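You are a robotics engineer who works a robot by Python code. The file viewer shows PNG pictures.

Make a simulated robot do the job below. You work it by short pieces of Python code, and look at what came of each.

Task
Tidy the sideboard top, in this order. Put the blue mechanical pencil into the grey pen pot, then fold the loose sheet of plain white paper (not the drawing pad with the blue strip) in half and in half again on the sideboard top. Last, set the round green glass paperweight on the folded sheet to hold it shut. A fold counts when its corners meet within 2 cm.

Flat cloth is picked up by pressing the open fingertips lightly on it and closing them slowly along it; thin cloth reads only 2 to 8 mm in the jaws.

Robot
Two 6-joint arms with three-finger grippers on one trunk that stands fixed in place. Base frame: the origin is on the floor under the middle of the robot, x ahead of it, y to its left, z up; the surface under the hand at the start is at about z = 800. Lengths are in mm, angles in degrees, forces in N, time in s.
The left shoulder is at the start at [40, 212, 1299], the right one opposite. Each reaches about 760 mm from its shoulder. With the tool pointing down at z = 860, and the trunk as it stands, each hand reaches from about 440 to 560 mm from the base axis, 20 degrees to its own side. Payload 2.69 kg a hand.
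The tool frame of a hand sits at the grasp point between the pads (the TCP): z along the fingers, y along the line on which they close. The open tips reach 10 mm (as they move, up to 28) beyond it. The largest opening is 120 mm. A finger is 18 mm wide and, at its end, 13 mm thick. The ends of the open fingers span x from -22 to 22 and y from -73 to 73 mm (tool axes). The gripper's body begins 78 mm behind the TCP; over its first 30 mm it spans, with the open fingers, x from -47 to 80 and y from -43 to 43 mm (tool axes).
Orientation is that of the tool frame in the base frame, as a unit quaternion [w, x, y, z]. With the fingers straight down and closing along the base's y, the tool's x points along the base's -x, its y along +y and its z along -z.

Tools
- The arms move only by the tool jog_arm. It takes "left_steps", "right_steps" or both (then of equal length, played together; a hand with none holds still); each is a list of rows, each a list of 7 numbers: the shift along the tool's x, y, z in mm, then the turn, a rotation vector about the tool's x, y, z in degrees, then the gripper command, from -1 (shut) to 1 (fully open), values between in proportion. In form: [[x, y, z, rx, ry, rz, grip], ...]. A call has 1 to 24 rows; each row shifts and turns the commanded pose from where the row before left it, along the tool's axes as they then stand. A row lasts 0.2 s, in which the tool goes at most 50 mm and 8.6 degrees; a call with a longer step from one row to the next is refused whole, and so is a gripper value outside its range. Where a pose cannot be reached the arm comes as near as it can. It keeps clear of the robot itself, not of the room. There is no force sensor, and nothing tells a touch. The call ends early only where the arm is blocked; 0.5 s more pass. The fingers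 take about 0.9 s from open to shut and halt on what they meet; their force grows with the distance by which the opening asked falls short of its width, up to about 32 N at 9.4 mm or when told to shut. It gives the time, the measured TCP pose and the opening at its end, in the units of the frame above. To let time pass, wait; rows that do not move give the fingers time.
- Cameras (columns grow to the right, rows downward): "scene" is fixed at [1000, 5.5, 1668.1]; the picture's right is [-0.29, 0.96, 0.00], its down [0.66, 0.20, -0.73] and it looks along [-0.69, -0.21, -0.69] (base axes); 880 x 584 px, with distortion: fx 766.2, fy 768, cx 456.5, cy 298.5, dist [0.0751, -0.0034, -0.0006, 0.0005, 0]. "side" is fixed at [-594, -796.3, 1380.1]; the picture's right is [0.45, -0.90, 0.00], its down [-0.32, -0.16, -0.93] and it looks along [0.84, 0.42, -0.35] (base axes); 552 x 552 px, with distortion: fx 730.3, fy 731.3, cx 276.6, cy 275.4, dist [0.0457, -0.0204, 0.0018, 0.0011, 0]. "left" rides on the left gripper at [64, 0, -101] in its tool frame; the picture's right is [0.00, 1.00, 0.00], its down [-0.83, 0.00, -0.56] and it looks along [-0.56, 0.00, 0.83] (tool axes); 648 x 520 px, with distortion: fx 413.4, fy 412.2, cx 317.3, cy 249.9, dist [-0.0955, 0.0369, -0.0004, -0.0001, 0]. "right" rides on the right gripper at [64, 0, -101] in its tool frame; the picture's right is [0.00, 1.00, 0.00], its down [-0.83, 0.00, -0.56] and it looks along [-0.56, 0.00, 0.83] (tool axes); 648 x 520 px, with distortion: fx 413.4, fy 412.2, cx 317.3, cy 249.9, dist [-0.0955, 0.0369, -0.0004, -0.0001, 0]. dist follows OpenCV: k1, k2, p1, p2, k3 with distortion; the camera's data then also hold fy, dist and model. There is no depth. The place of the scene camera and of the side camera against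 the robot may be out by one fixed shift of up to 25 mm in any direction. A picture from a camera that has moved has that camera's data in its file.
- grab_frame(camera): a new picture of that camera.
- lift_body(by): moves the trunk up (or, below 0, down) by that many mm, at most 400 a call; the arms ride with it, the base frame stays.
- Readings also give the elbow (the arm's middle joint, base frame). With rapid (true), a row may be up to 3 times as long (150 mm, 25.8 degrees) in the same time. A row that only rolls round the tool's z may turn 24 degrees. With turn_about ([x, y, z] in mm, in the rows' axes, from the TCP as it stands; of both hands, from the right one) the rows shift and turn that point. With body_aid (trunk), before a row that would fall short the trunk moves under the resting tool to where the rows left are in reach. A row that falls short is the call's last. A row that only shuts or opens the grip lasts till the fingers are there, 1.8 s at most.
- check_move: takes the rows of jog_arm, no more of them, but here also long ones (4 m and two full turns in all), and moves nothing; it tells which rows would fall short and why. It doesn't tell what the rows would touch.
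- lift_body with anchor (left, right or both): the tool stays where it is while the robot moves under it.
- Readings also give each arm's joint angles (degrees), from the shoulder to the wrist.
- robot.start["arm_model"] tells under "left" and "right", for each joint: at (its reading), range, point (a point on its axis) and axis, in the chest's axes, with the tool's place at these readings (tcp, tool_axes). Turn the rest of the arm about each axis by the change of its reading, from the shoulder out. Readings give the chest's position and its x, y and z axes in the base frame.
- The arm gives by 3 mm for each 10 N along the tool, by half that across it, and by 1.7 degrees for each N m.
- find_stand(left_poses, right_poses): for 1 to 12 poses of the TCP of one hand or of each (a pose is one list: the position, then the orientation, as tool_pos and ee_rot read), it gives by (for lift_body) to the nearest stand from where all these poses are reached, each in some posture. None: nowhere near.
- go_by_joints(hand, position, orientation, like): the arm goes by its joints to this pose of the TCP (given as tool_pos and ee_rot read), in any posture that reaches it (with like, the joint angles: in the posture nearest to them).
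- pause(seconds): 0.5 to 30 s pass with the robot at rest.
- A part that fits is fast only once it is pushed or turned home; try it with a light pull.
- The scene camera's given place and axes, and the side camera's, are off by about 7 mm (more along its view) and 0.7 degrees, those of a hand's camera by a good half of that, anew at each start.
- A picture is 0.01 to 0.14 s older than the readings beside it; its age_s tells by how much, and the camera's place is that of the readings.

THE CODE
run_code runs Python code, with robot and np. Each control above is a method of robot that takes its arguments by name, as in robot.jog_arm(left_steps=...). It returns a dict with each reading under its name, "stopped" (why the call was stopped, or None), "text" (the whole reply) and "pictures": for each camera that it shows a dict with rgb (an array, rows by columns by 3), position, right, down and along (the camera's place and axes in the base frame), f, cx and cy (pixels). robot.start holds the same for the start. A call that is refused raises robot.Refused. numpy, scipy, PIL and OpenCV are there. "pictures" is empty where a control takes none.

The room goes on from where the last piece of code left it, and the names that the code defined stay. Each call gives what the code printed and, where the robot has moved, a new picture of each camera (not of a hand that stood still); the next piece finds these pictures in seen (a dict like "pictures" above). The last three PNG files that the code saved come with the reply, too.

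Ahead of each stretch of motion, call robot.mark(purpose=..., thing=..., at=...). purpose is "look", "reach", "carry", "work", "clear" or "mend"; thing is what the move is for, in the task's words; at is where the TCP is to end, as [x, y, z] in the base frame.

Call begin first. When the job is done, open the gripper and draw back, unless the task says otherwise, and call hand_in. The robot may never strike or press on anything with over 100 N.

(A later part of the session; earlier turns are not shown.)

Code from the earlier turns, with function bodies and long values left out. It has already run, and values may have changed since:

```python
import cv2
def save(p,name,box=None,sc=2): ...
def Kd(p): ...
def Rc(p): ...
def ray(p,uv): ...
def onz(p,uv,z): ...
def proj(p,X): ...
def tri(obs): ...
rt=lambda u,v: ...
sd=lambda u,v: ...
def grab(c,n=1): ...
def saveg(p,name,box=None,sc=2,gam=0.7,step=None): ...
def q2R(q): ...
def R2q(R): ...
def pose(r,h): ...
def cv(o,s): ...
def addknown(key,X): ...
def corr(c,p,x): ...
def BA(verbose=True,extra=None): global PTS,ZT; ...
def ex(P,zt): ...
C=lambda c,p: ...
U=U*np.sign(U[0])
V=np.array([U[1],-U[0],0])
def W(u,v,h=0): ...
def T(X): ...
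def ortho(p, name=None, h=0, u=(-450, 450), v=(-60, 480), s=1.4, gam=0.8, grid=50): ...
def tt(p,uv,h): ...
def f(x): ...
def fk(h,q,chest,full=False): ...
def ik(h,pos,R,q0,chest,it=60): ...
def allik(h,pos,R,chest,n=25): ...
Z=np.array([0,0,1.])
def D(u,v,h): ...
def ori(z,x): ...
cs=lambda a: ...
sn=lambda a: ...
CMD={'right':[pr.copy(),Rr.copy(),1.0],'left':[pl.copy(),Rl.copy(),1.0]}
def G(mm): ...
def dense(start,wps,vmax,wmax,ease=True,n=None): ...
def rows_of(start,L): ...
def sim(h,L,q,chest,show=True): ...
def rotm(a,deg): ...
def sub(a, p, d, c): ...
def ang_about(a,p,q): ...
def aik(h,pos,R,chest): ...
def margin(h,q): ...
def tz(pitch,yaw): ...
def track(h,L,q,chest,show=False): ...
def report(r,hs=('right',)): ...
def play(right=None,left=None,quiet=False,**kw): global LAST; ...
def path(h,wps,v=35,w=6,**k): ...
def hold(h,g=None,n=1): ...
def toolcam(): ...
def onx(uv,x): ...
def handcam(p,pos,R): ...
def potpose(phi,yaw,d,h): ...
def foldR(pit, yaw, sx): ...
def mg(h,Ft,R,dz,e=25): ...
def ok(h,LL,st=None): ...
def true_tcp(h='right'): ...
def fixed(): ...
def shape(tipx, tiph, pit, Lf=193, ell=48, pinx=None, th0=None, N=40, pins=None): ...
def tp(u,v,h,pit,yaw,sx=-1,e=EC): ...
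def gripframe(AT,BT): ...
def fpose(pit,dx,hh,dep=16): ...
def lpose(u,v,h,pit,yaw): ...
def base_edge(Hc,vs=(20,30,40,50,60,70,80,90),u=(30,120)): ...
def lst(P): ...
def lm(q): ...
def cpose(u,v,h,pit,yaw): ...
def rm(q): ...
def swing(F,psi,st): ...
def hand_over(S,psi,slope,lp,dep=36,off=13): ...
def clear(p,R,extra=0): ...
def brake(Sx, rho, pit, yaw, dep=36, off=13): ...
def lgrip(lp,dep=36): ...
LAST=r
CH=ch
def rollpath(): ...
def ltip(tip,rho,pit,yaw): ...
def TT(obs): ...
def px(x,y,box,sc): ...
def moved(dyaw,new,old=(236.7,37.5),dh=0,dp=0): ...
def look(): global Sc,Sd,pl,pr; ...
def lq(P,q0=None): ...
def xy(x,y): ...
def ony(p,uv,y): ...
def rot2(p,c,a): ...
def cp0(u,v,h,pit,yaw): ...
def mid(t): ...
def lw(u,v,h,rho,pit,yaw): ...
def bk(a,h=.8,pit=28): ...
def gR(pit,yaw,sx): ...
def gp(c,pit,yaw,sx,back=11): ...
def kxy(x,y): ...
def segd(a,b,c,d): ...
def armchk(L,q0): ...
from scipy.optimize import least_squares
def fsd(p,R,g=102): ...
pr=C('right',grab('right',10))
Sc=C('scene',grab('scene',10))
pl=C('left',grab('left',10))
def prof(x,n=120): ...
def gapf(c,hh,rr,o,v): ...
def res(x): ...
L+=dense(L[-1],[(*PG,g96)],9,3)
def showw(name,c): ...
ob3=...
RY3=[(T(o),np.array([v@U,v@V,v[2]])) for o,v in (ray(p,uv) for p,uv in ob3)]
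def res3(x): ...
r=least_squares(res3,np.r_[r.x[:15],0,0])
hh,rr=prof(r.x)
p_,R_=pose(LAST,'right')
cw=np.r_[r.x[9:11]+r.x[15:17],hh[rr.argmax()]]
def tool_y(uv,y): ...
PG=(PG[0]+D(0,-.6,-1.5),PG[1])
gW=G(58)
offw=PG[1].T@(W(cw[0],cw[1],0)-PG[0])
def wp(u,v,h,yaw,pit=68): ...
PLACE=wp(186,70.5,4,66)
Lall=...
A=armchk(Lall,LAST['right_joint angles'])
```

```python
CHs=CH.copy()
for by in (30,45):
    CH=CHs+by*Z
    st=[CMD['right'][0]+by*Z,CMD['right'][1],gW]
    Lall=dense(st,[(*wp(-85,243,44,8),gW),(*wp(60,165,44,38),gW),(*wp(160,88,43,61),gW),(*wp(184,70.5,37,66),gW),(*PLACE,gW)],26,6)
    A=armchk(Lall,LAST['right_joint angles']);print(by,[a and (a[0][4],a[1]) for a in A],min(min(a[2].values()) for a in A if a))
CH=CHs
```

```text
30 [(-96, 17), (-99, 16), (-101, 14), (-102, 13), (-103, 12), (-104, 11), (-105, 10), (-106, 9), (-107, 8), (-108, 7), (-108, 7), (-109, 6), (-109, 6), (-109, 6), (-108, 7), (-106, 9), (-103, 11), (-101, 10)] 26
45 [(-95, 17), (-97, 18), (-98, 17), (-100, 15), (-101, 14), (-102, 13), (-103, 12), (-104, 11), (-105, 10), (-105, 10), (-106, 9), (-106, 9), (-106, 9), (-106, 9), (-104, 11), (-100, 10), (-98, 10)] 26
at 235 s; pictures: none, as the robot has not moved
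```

```python
robot.mark(purpose='carry',thing='round green glass paperweight',at=[float(a) for a in PLACE[0]])
pr0=pr
LAST=robot.lift_body(by=40)
CH=CH+40*Z
for h_ in ('left','right'): CMD[h_][0]=CMD[h_][0]+40*Z
report(LAST,('right','left'))
look();saveg(pr,'a.png',sc=1.6,step=50,gam=.6);saveg(Sc,'b.png',box=(140,300,300,460),sc=5,step=20)
```

```text
right t 235.7 uvh [-135.2  259.6   74.9] err(uvh) [-0.5  2.3 -1.6] rot err [ 0.1  0.2 -0. ] gap 69.1 q [25.0, 47.7, 0.0, 84.7, 31.9, -94.4, 37.7] stopped None
left t 235.7 uvh [256.6 -24.4 117.9] err(uvh) [ 1.   1.9 -3.3] rot err [ 0.1 -0.2 -0.1] gap 0.0 q [39.0, -7.0, 0.0, 62.3, 63.6, -84.2, 14.0] stopped None
at 236 s; pictures: scene, right, left, side, a.png, b.png
```

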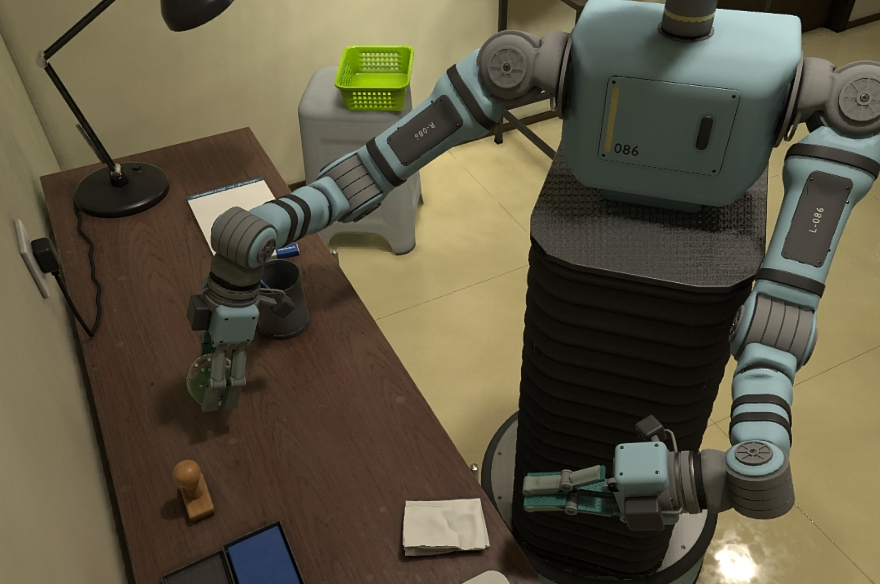

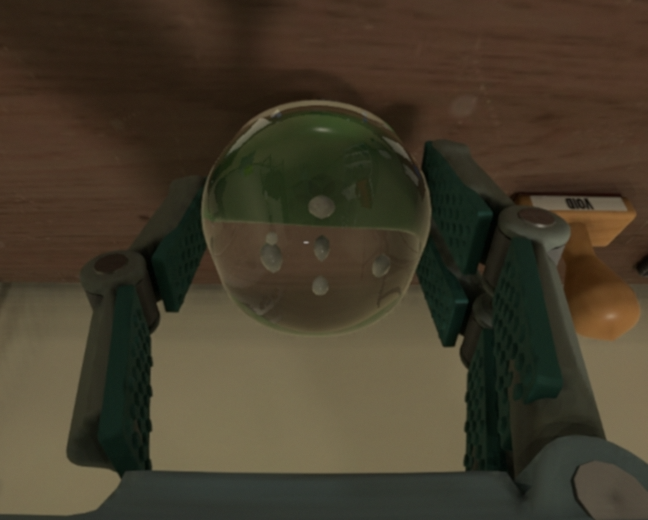

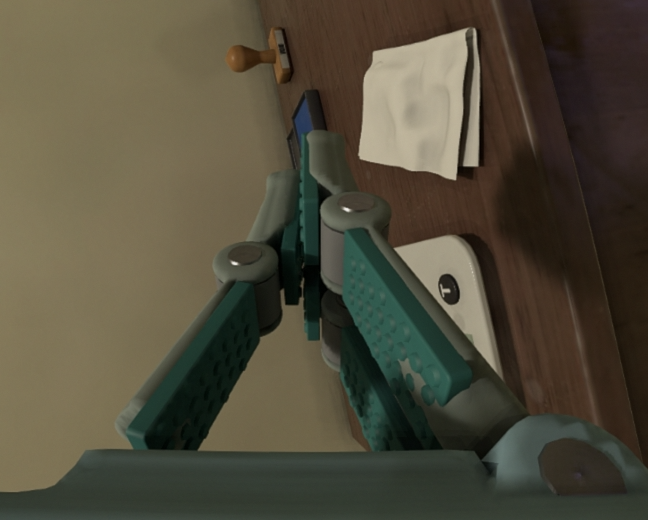

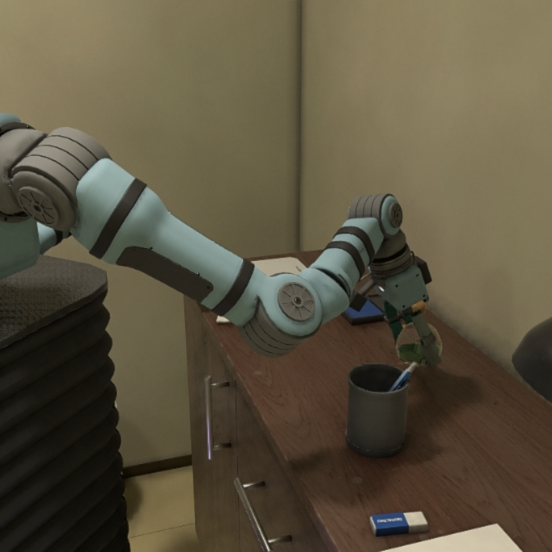

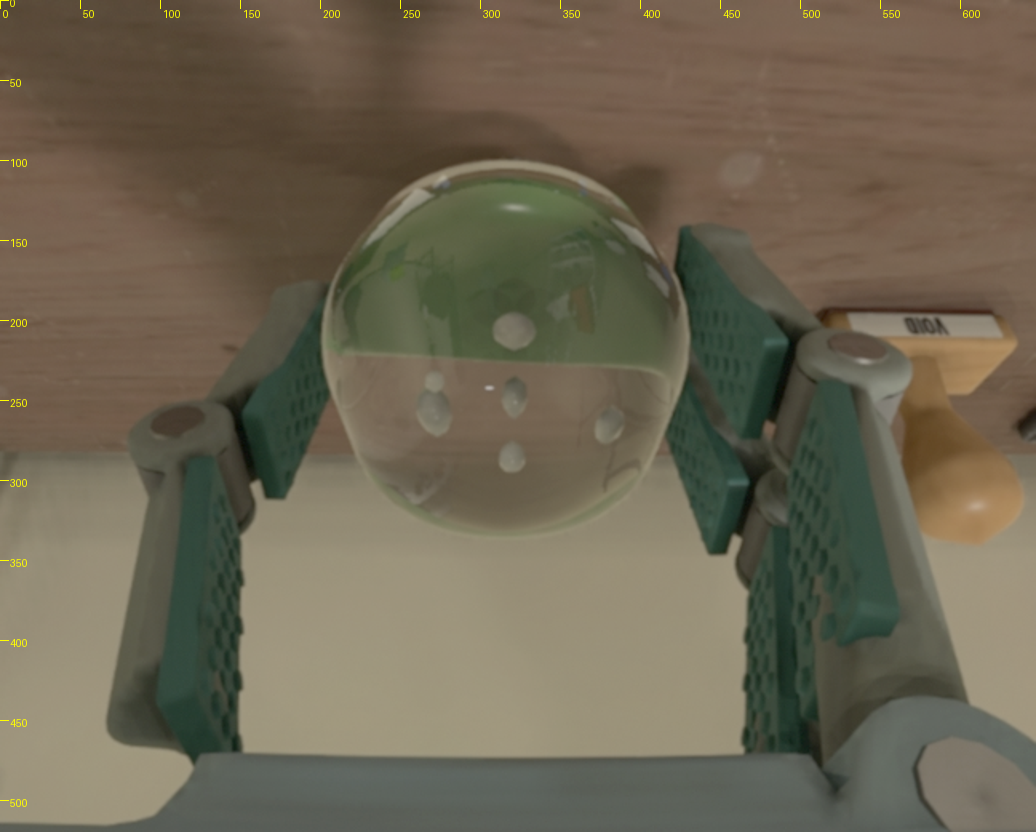

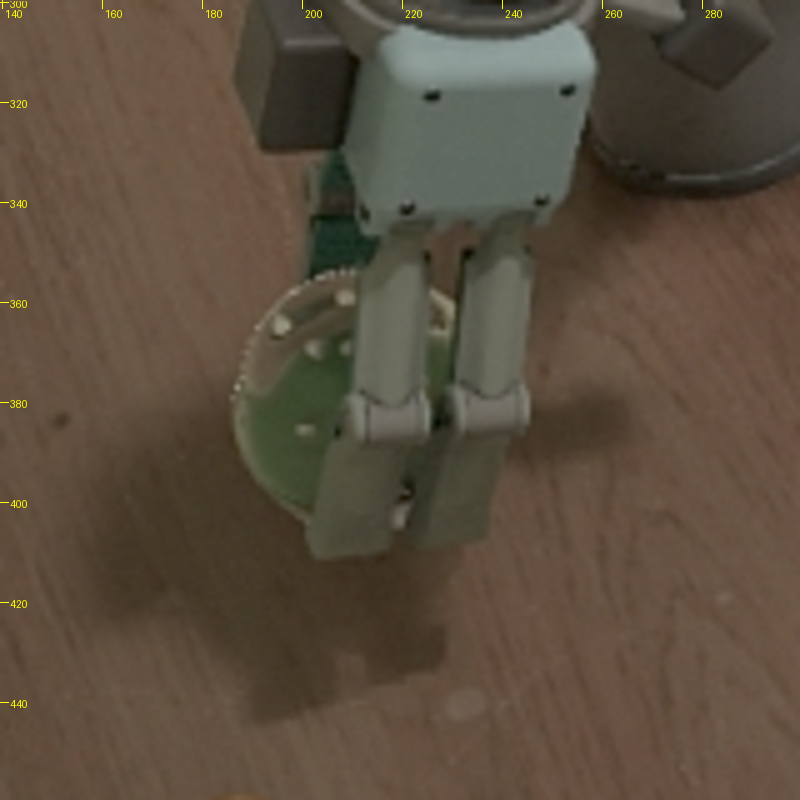

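```python
L=path('right',[(*wp(-80,240,44,9),gW),(*wp(60,165,45,38),gW),(*wp(160,88,44,61),gW),(*wp(185,70.5,36,66),gW)],v=27,w=6)
A=armchk(L,LAST['right_joint angles']);o=ok('right',L);print(len(L),o,min(a[1] for a in A))
if o[0]:
    robot.mark(purpose='carry',thing='round green glass paperweight',at=[float(a) for a in PLACE[0]])
    play(right=L)
    look();saveg(pr,'a.png',sc=1.5,step=50,gam=.6);saveg(Sc,'b.png',box=(370,430,540,580),sc=6,step=20);saveg(pl,'c.png',box=(220,0,520,230),sc=3.3,step=20)
```

```text
16 (True, 'every row is in reach') 8
right t 239.5 uvh [181.8  68.6  73.2] err(uvh) [1.8 0.2 0.7] rot err [-0.1  0.3  0.3] gap 69.1 q [36.7, -2.7, 0.0, 89.1, 5.4, -105.2, -17.6] stopped None
at 239 s; pictures: scene, right, side, a.png, b.png, c.png
```

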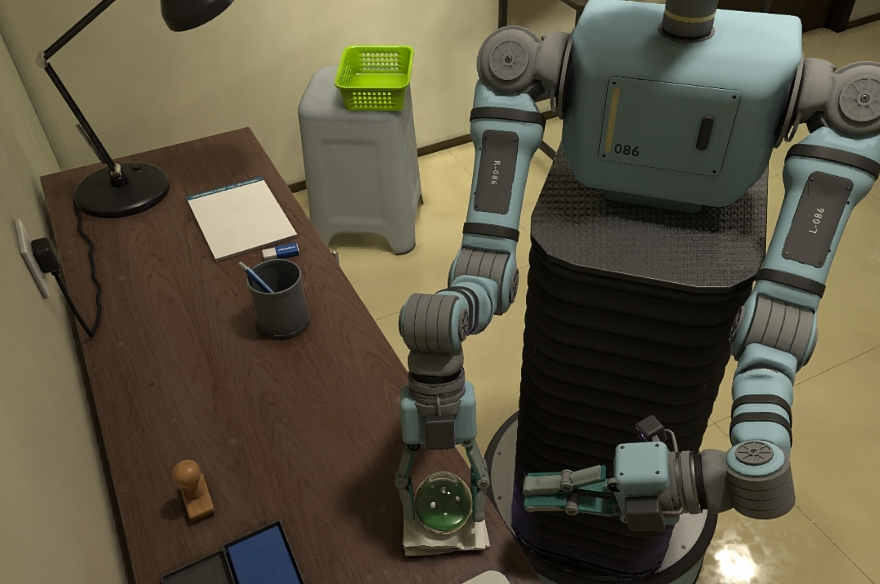

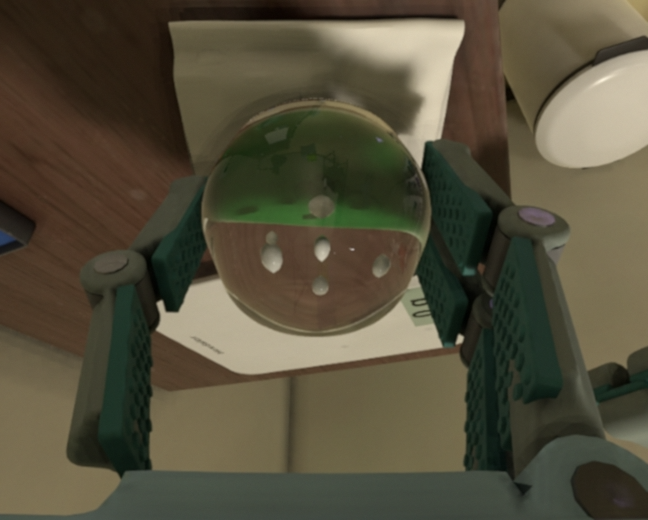

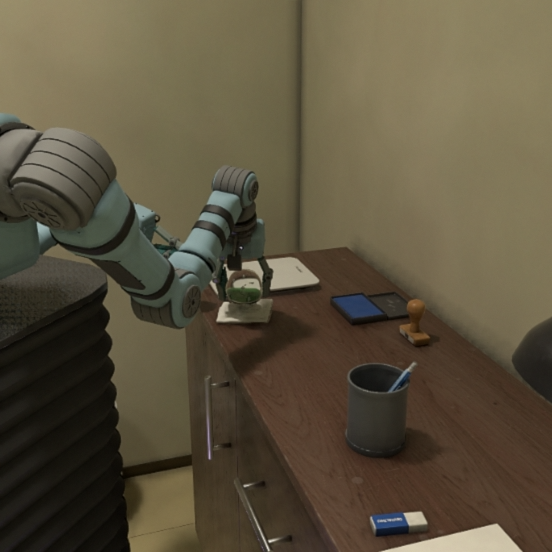

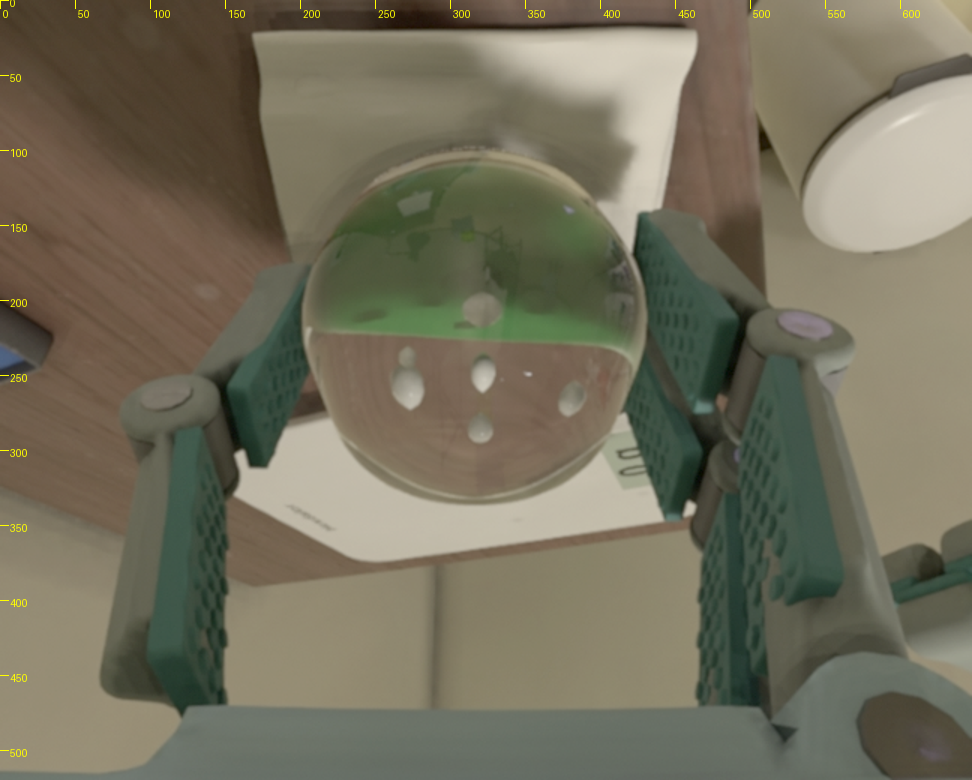

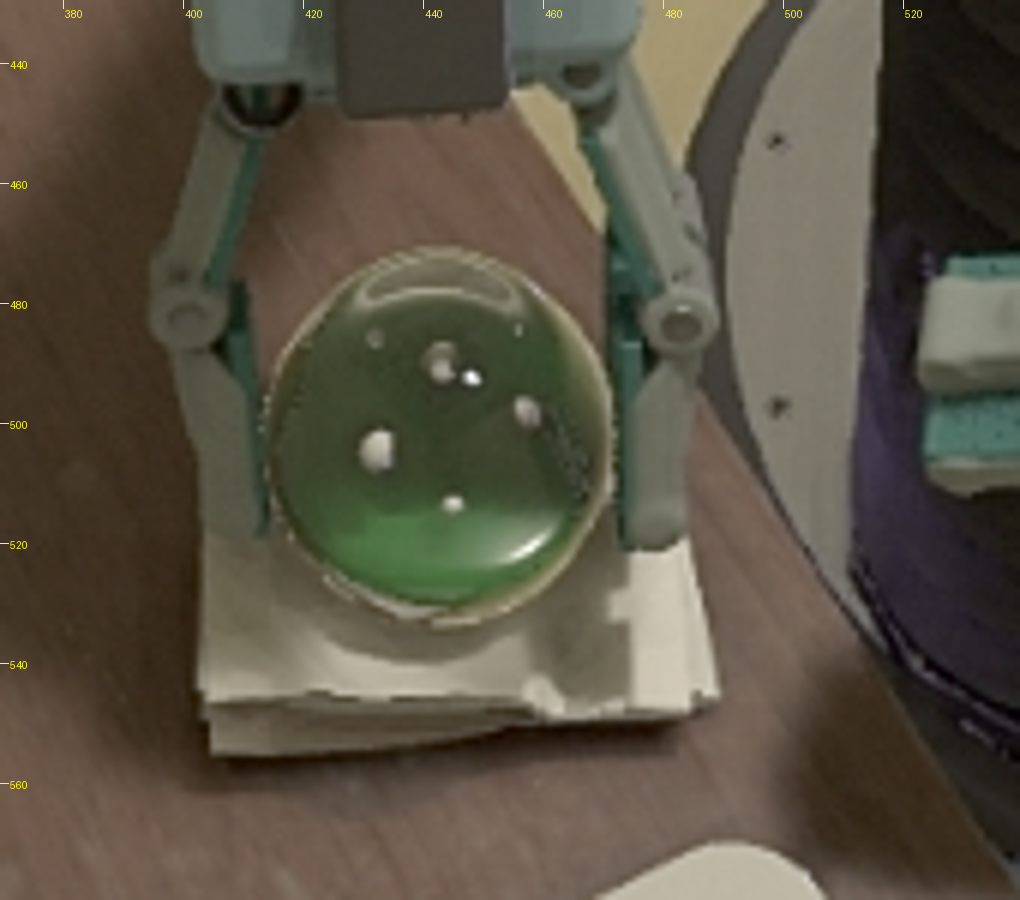

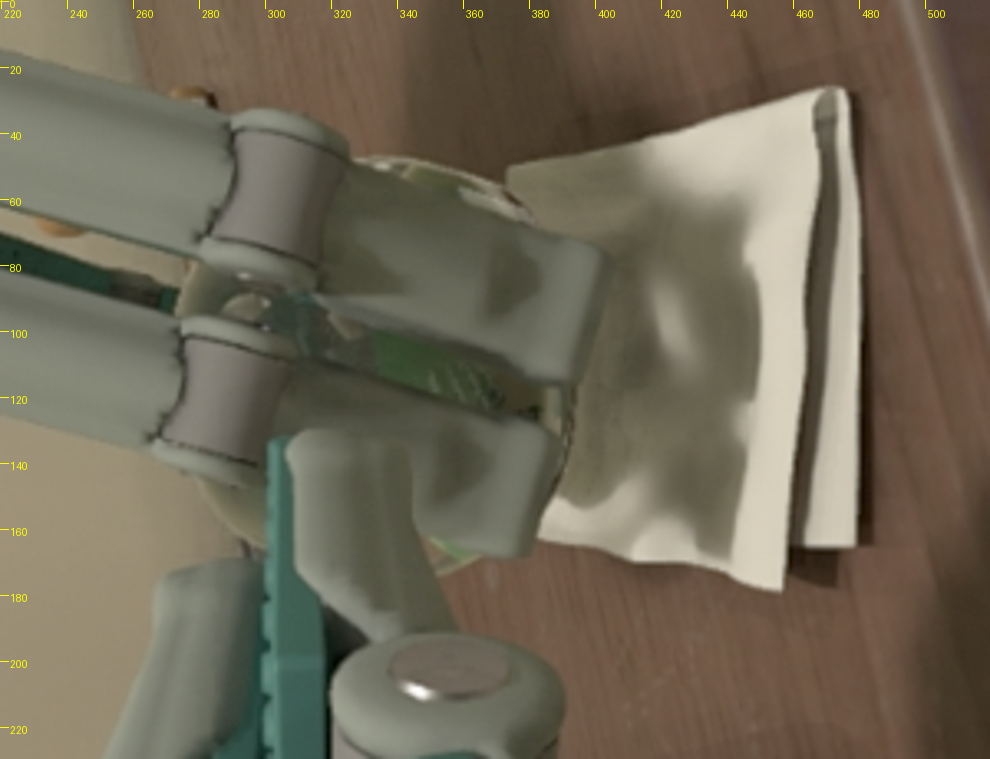

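```python
PLACE=wp(185.5,72.5,4.2,66)
L=path('right',[(*wp(184.5,71.5,20,66),gW),(*wp(185.3,72.3,8,66),gW),(*PLACE,gW)],v=6.5,w=6)
print(len(L),ok('right',L))
robot.mark(purpose='carry',thing='round green glass paperweight',at=[float(a) for a in PLACE[0]])
play(right=L)
look();saveg(pr,'a.png',sc=1.5,step=50,gam=.6);saveg(Sc,'b.png',box=(370,450,540,580),sc=6,step=20);saveg(pl,'c.png',box=(260,0,520,230),sc=3.6,step=20)
```

```text
7 (True, 'every row is in reach')
right t 241.1 uvh [181.2  72.6  43. ] err(uvh) [0.7 2.2 2.3] rot err [-0.1  0.3  0.3] gap 69.1 q [34.3, -2.2, 0.0, 85.4, 5.8, -99.2, -18.3] stopped None
at 241 s; pictures: scene, right, side, a.png, b.png, c.png
```

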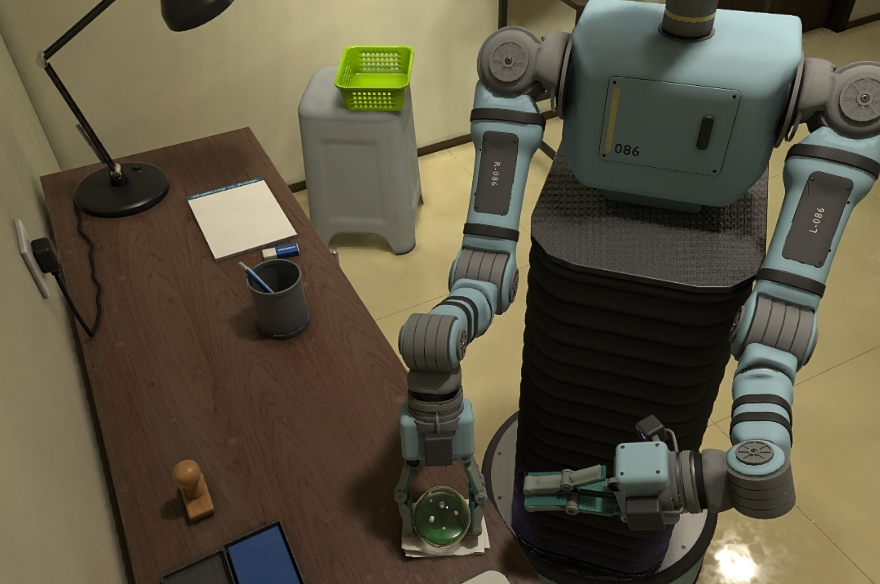

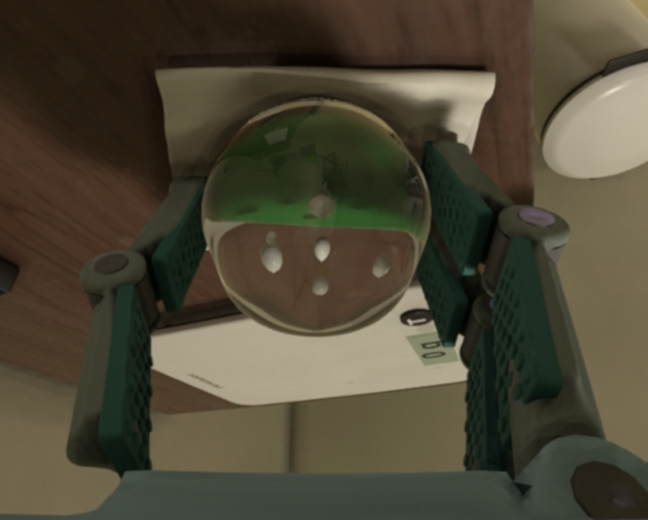

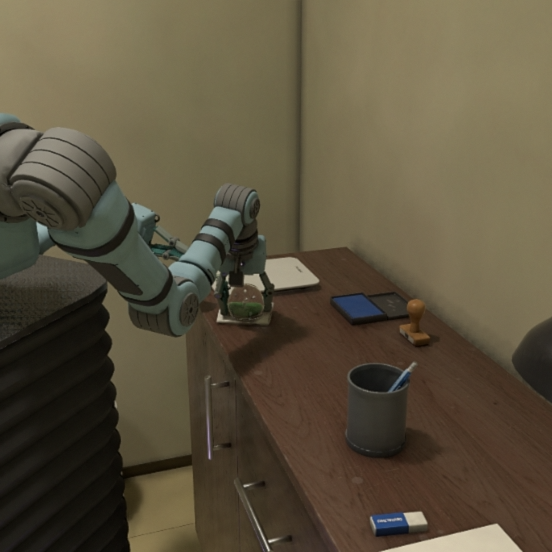

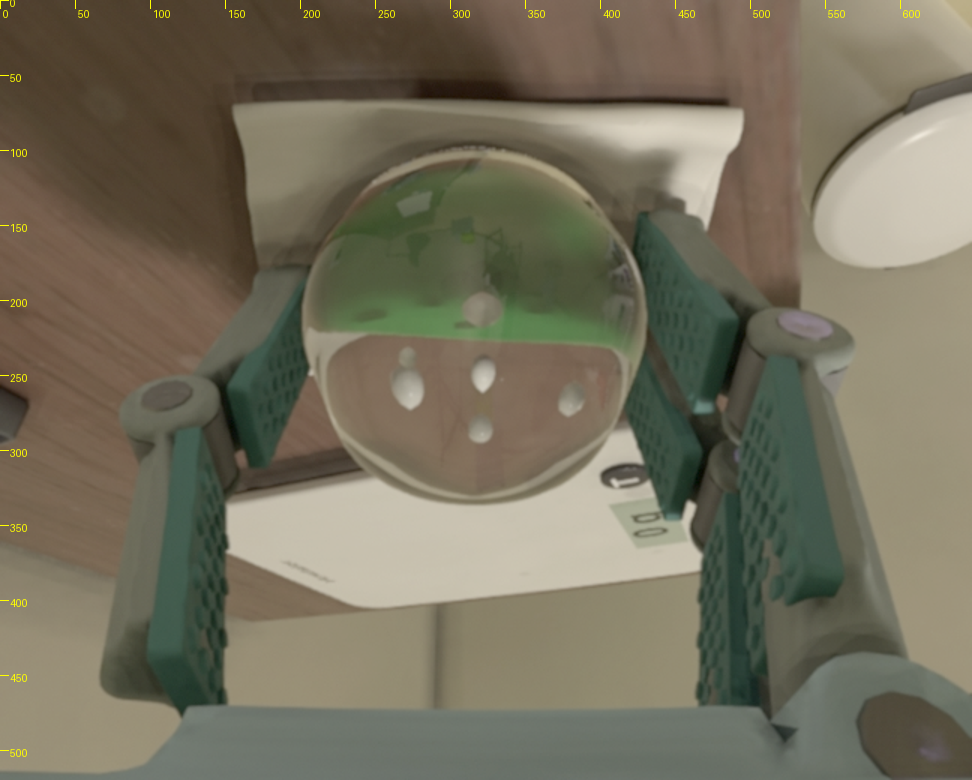

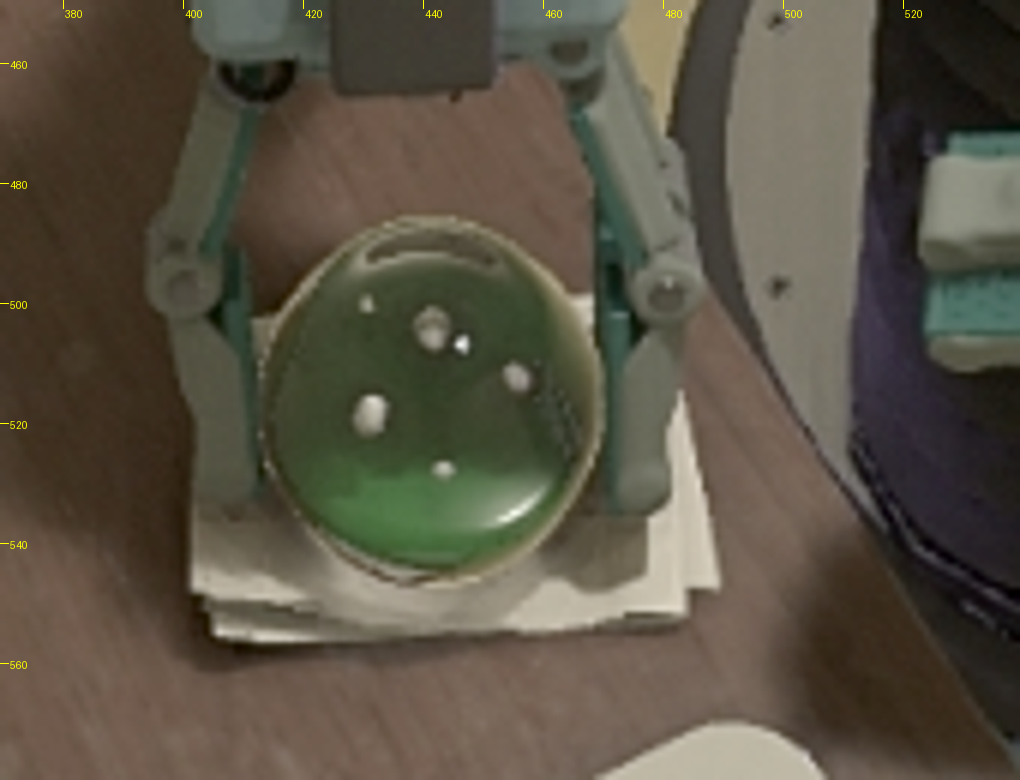

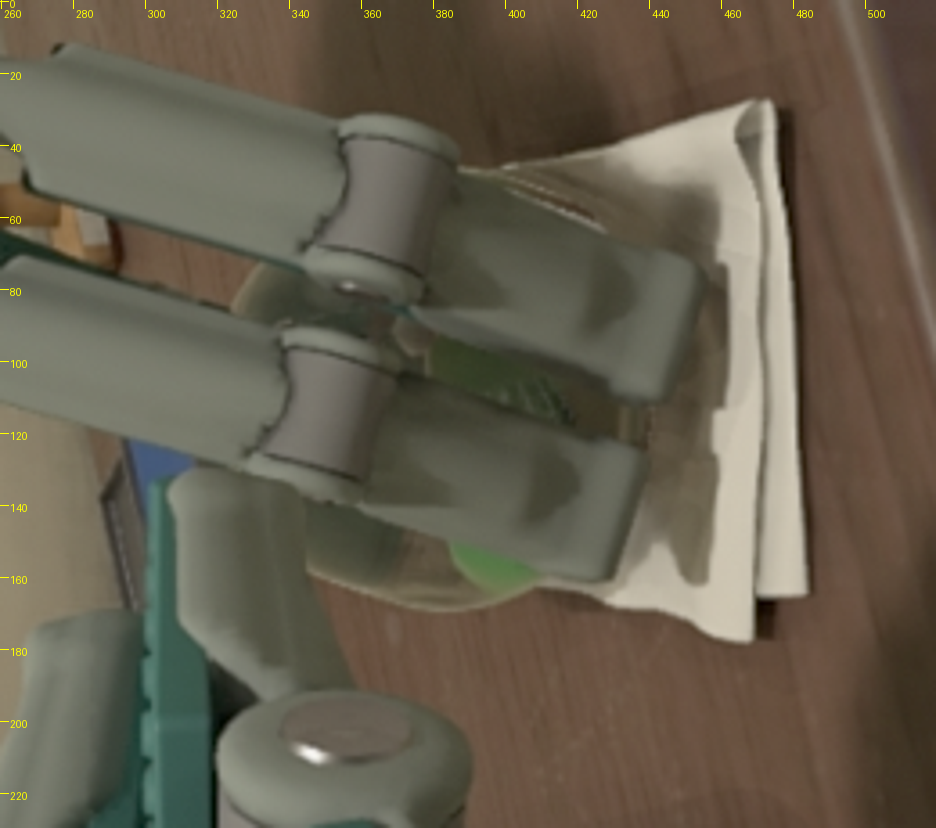

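```python
b5=(370,450);b6=(260,0)
fs=TT([(Sc,px(688,618,b5,6)),(pl,px(753,641,b6,3.6))]);bs_=TT([(Sc,px(720,588,b5,6)),(pl,px(808,595,b6,3.6))])
print(fs,bs_,np.linalg.norm(fs[0]-bs_[0]))
for q,hs in [((190,587),(10,14,18)),((208,610),(8,12)),((213,636),(3,7))]: print([tt(Sc,px(*q,b5,6),h) for h in hs])
```

```text
(array([237.4,  43.2,   5.6]), [0.4, 0.4]) (array([233.5,  33.3,   2.3]), [0.2, 0.2]) 11.140466776576291
[array([186.8, 129.7,  10. ]), array([189. , 130.5,  14. ]), array([191.2, 131.2,  18. ])]
[array([192. , 128.2,   8. ]), array([194.1, 129. ,  12. ])]
[array([194.9, 128.8,   3. ]), array([197. , 129.5,   7. ])]
at 241 s; pictures: none, as the robot has not moved
```

```python
P1=(PLACE[0]-.8*Z,PLACE[1]);zz=P1[1][:,2]
Lr=[(*P1,G(g)) for g in (64,70,76,84,94)]
gF=G(100)
Lr+=dense(Lr[-1],[(P1[0]-22*zz,P1[1],G(98)),(P1[0]-62*zz,gR(64,66,-1),gF),(W(112,40,165),gR(50,66,-1),gF)],22,5)
cl=CMD['left'];Ll=hold('left',n=7)
Ll+=dense(Ll[-1],[(cl[0]-45*cl[1][:,2]+15*Z,cl[1],G(90))],10,5,n=len(Lr)-7)
A=armchk(Lr,LAST['right_joint angles']);o=ok('right',Lr);o2=ok('left',Ll);print(len(Lr),o,o2,[a and a[1] for a in A])
WC=np.array([186,73.5,28.5]);print([fsd(p,R,(g+1)*60) for p,R,g in Lr])
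if o[0] and o2[0]:
    robot.mark(purpose='clear',thing='round green glass paperweight',at=[float(a) for a in Lr[-1][0]])
    play(right=Lr,left=Ll)
    look();Sc=C('scene',grab('scene',8))
    saveg(pr,'a.png',sc=1.5,step=50,gam=.6);saveg(Sc,'b.png',box=(370,450,540,580),sc=6,step=20);saveg(pl,'c.png',sc=1.6,step=50)
```

```text
14 (True, 'every row is in reach') (True, 'every row is in reach') [11, 11, 11, 11, 11, 11, 10, 7, 5, 4, 2, 2, 2, 2]
[np.float64(-4.0), np.float64(-1.0), np.float64(2.0), np.float64(6.0), np.float64(11.0), np.float64(12.0), np.float64(18.2), np.float64(29.2), np.float64(43.0), np.float64(58.2), np.float64(74.5), np.float64(91.6), np.float64(104.4), np.float64(111.4)]
right t 249.6 uvh [111.7  40.4 165.9] err(uvh) [-0.3  0.4  0.9] rot err [-0.3 -0.1  0.4] gap 99.6 q [26.2, 11.6, 0.0, 127.8, 26.8, -112.8, -3.1] stopped None
left t 249.6 uvh [280.8 -59.5 148.5] err(uvh) [-1.   0.4 -2.3] rot err [ 0.4 -0.3  0.2] gap 90.5 q [38.2, -1.5, 0.0, 71.7, 68.0, -89.4, 20.9] stopped None
at 250 s; pictures: scene, right, left, side, a.png, b.png, c.png
```

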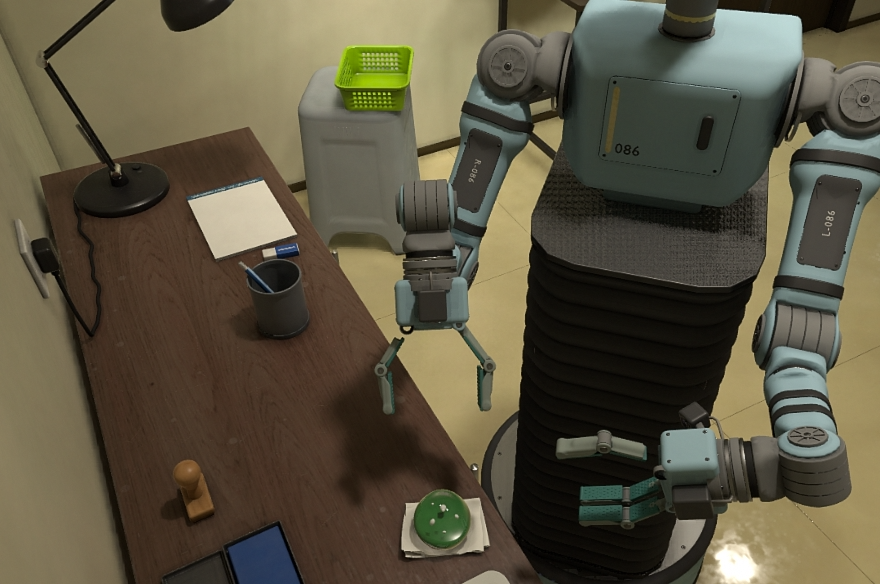

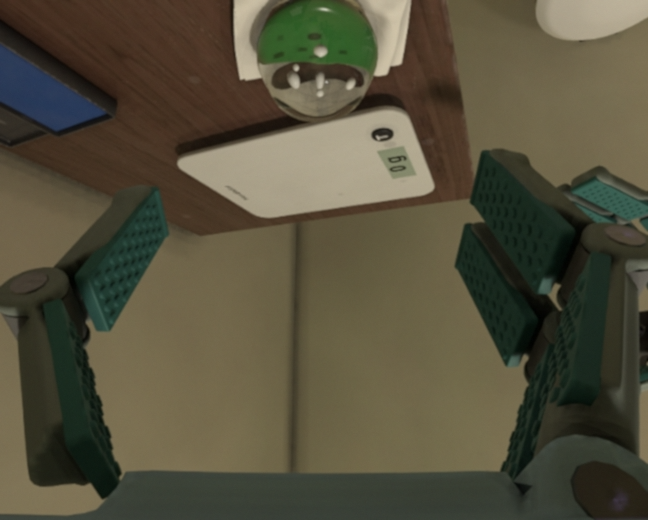

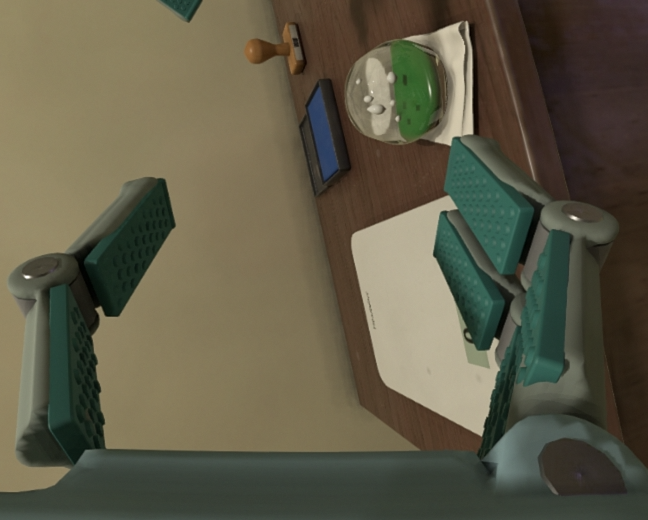

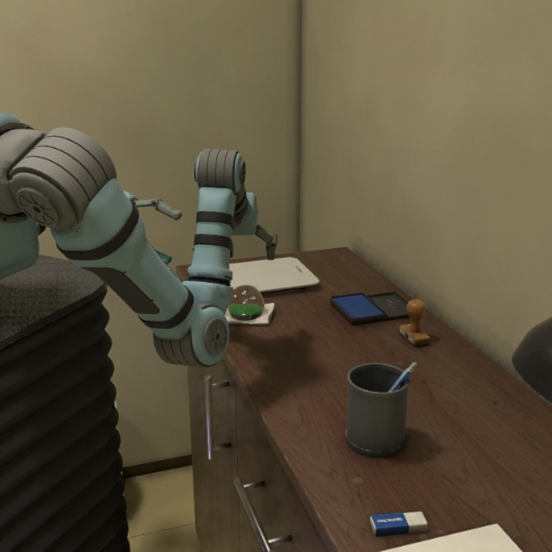

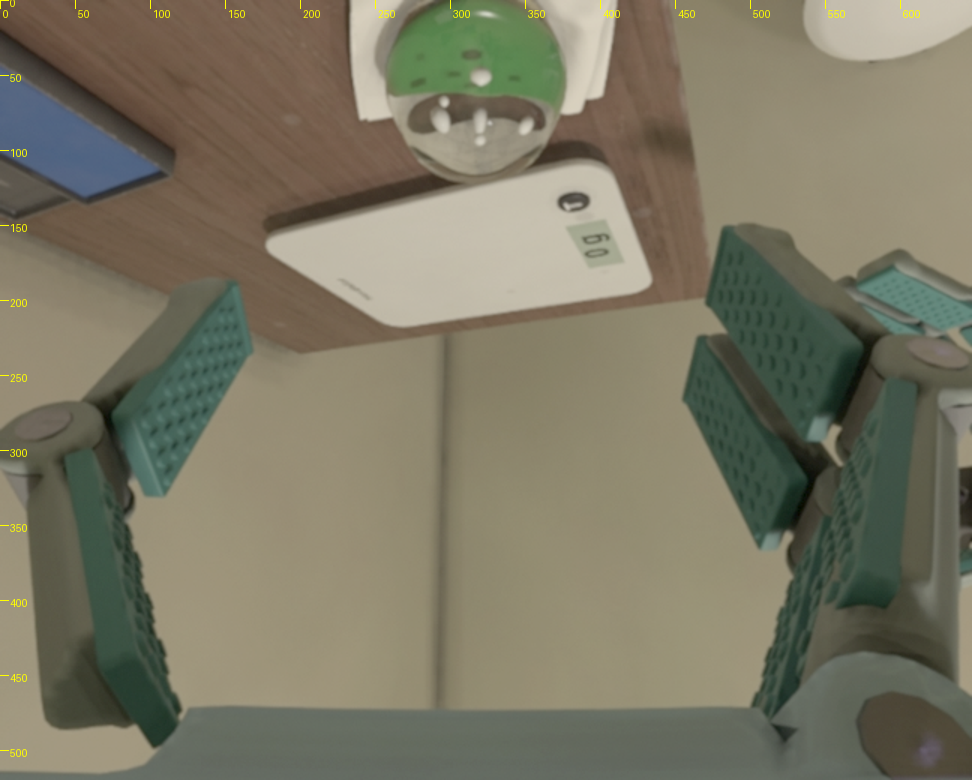

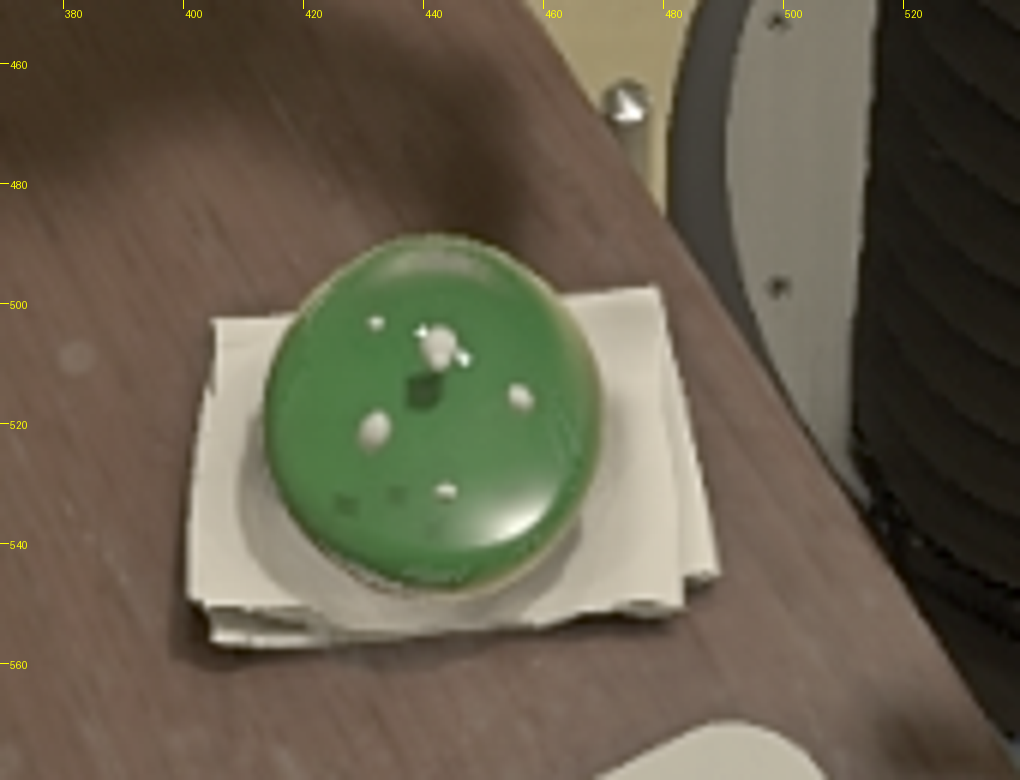

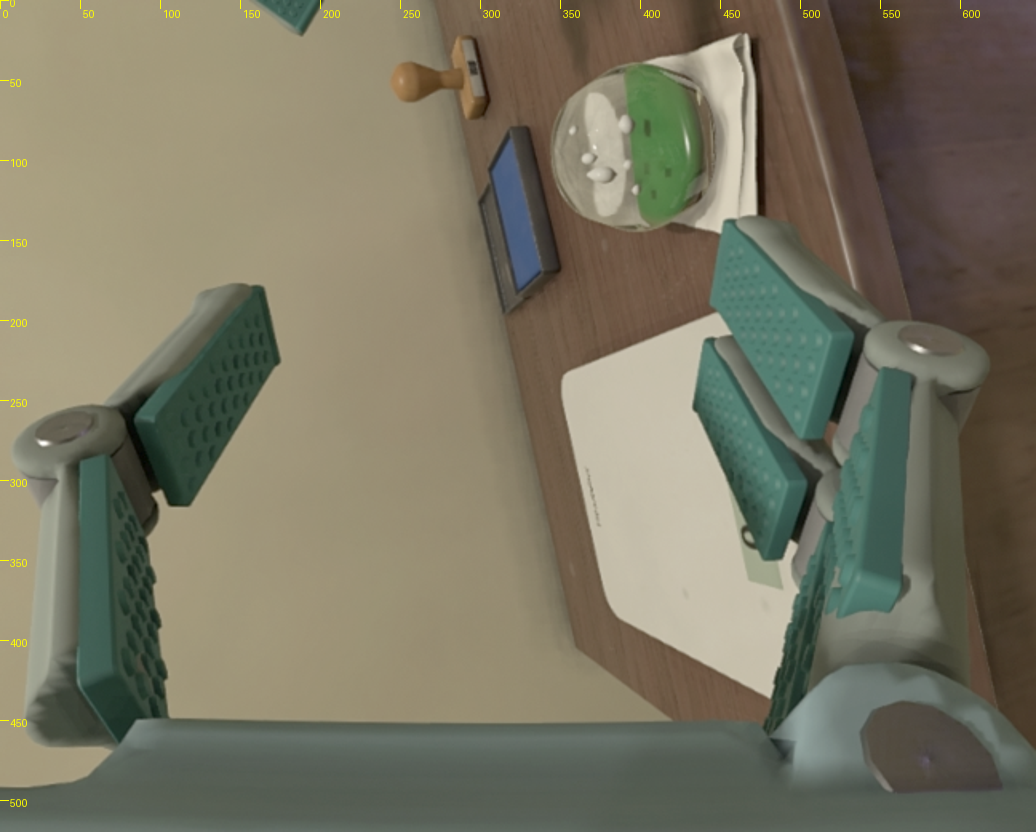

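```python
S0=Sc
robot.pause(seconds=8)
look();Sc=C('scene',grab('scene',10));pr=C('right',grab('right',10));Sd=C('side',grab('side',10))
a0=np.asarray(S0['rgb'],float)[480:570,390:500].mean(2);a1=np.asarray(Sc['rgb'],float)[480:570,390:500].mean(2)
print('change',np.abs(a1-a0).mean(),np.abs(a1-a0).max(),cv2.phaseCorrelate(a0,a1))
saveg(Sc,'a.png',box=(392,480,500,566),sc=9,step=10,gam=.8);saveg(pr,'b.png',box=(220,0,425,125),sc=5,step=10,gam=.8);saveg(Sd,'c.png',box=(210,275,290,335),sc=11,step=10)
```

```text
change 0.32468013468013474 3.6666666666666714 ((0.005677933472014729, -0.0052760994152691865), 1.0004555627873033)
at 258 s; pictures: scene, side, a.png, b.png, c.png
```

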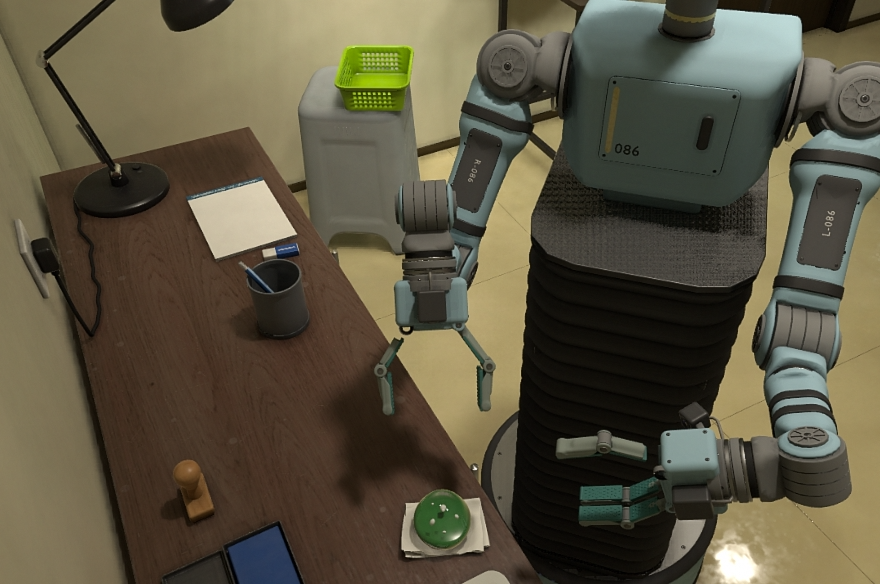

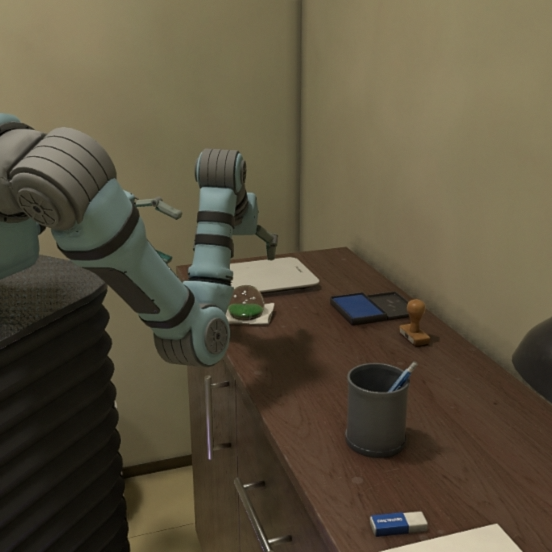

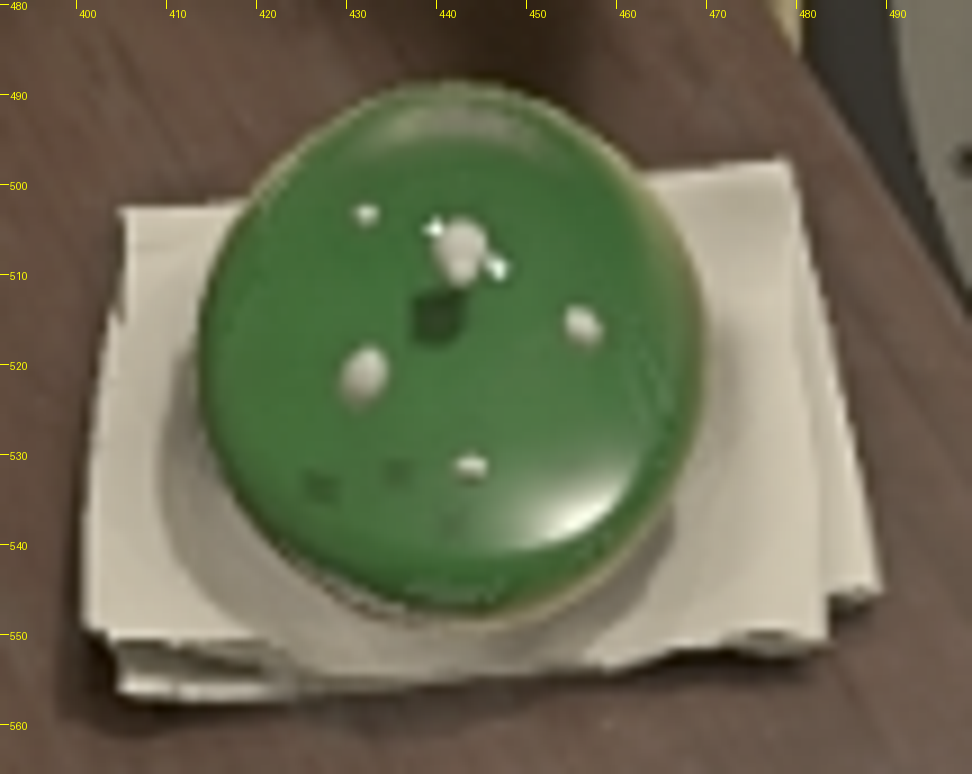

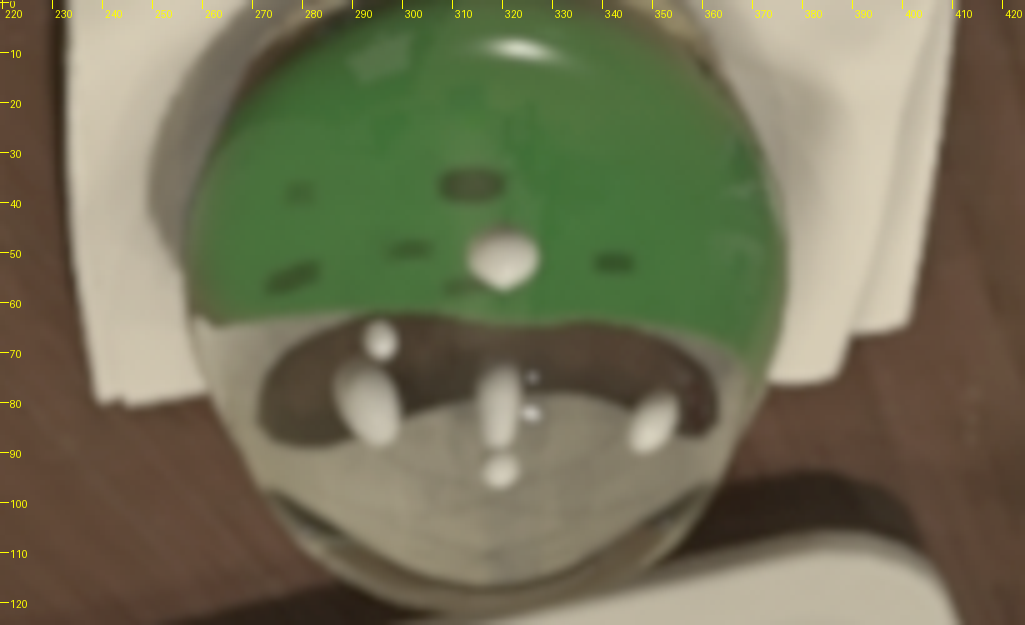

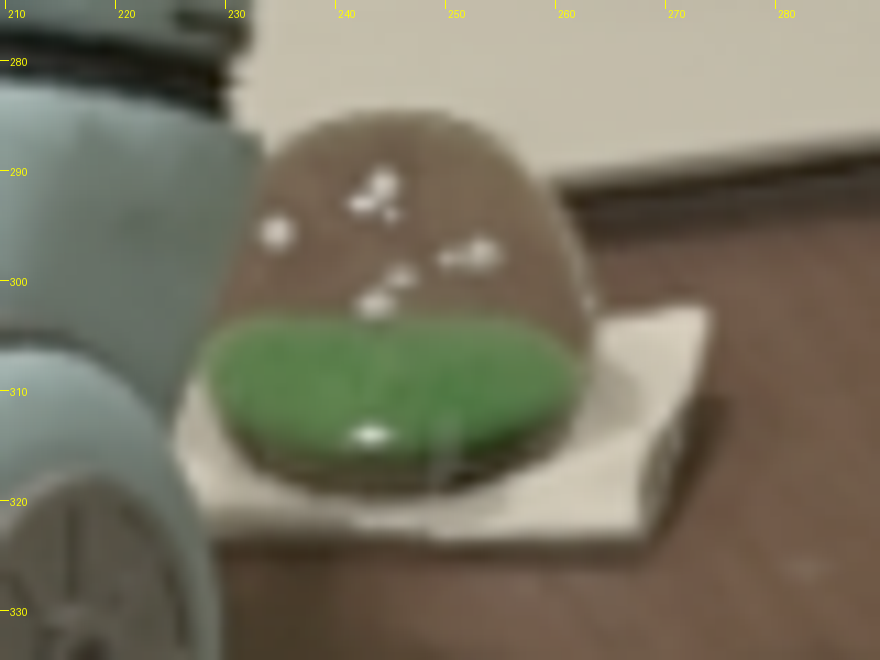

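```python
b7=(392,480);b8=(220,0);b9=(210,275)
fo=TT([(Sc,px(84,628,b7,9)),(pr,px(99,405,b8,5)),(Sd,px(710,310,b9,11))]);print('flap outer',fo)
print('flap inner',TT([(Sc,px(105,640,b7,9)),(pr,px(126,407,b8,5))]))
for h in (2,5,8): 
    B=tt(Sc,px(118,692,b7,9),h);print('base',B,np.linalg.norm(B-fo[0]).round(1),proj(pr,W(*B)))
fs=TT([(Sc,px(829,642,b7,9)),(pr,px(836,378,b8,5))]);bs_=TT([(Sc,px(882,590,b7,9)),(pr,px(909,325,b8,5))]);print(fs,bs_,np.linalg.norm(fs[0]-bs_[0]))
print('crease',tt(Sc,px(790,160,b7,9),7),tt(Sc,px(120,207,b7,9),10))
saveg(Sc,'a.png',box=(394,535,430,566),sc=24,step=5,gam=.55)
```

```text
flap outer (array([195. , 132.4,  19.3]), [1.0, 1.9, 1.4])
flap inner (array([197.9, 130. ,  19.8]), [1.5, 1.5])
base [195.2 129.5   2. ] 17.5 [[242.7  56.6]]
base [196.8 130.    5. ] 14.6 [[243.   61.9]]
base [198.4 130.6   8. ] 11.9 [[243.3  67.2]]
(array([238.9,  43.6,  11.7]), [0.9, 0.9]) (array([234.7,  32.8,   9.6]), [1.2, 1.2]) 11.776671855834323
crease [169.5  11.9   7. ] [133.2 100.   10. ]
at 258 s; pictures: a.png
```

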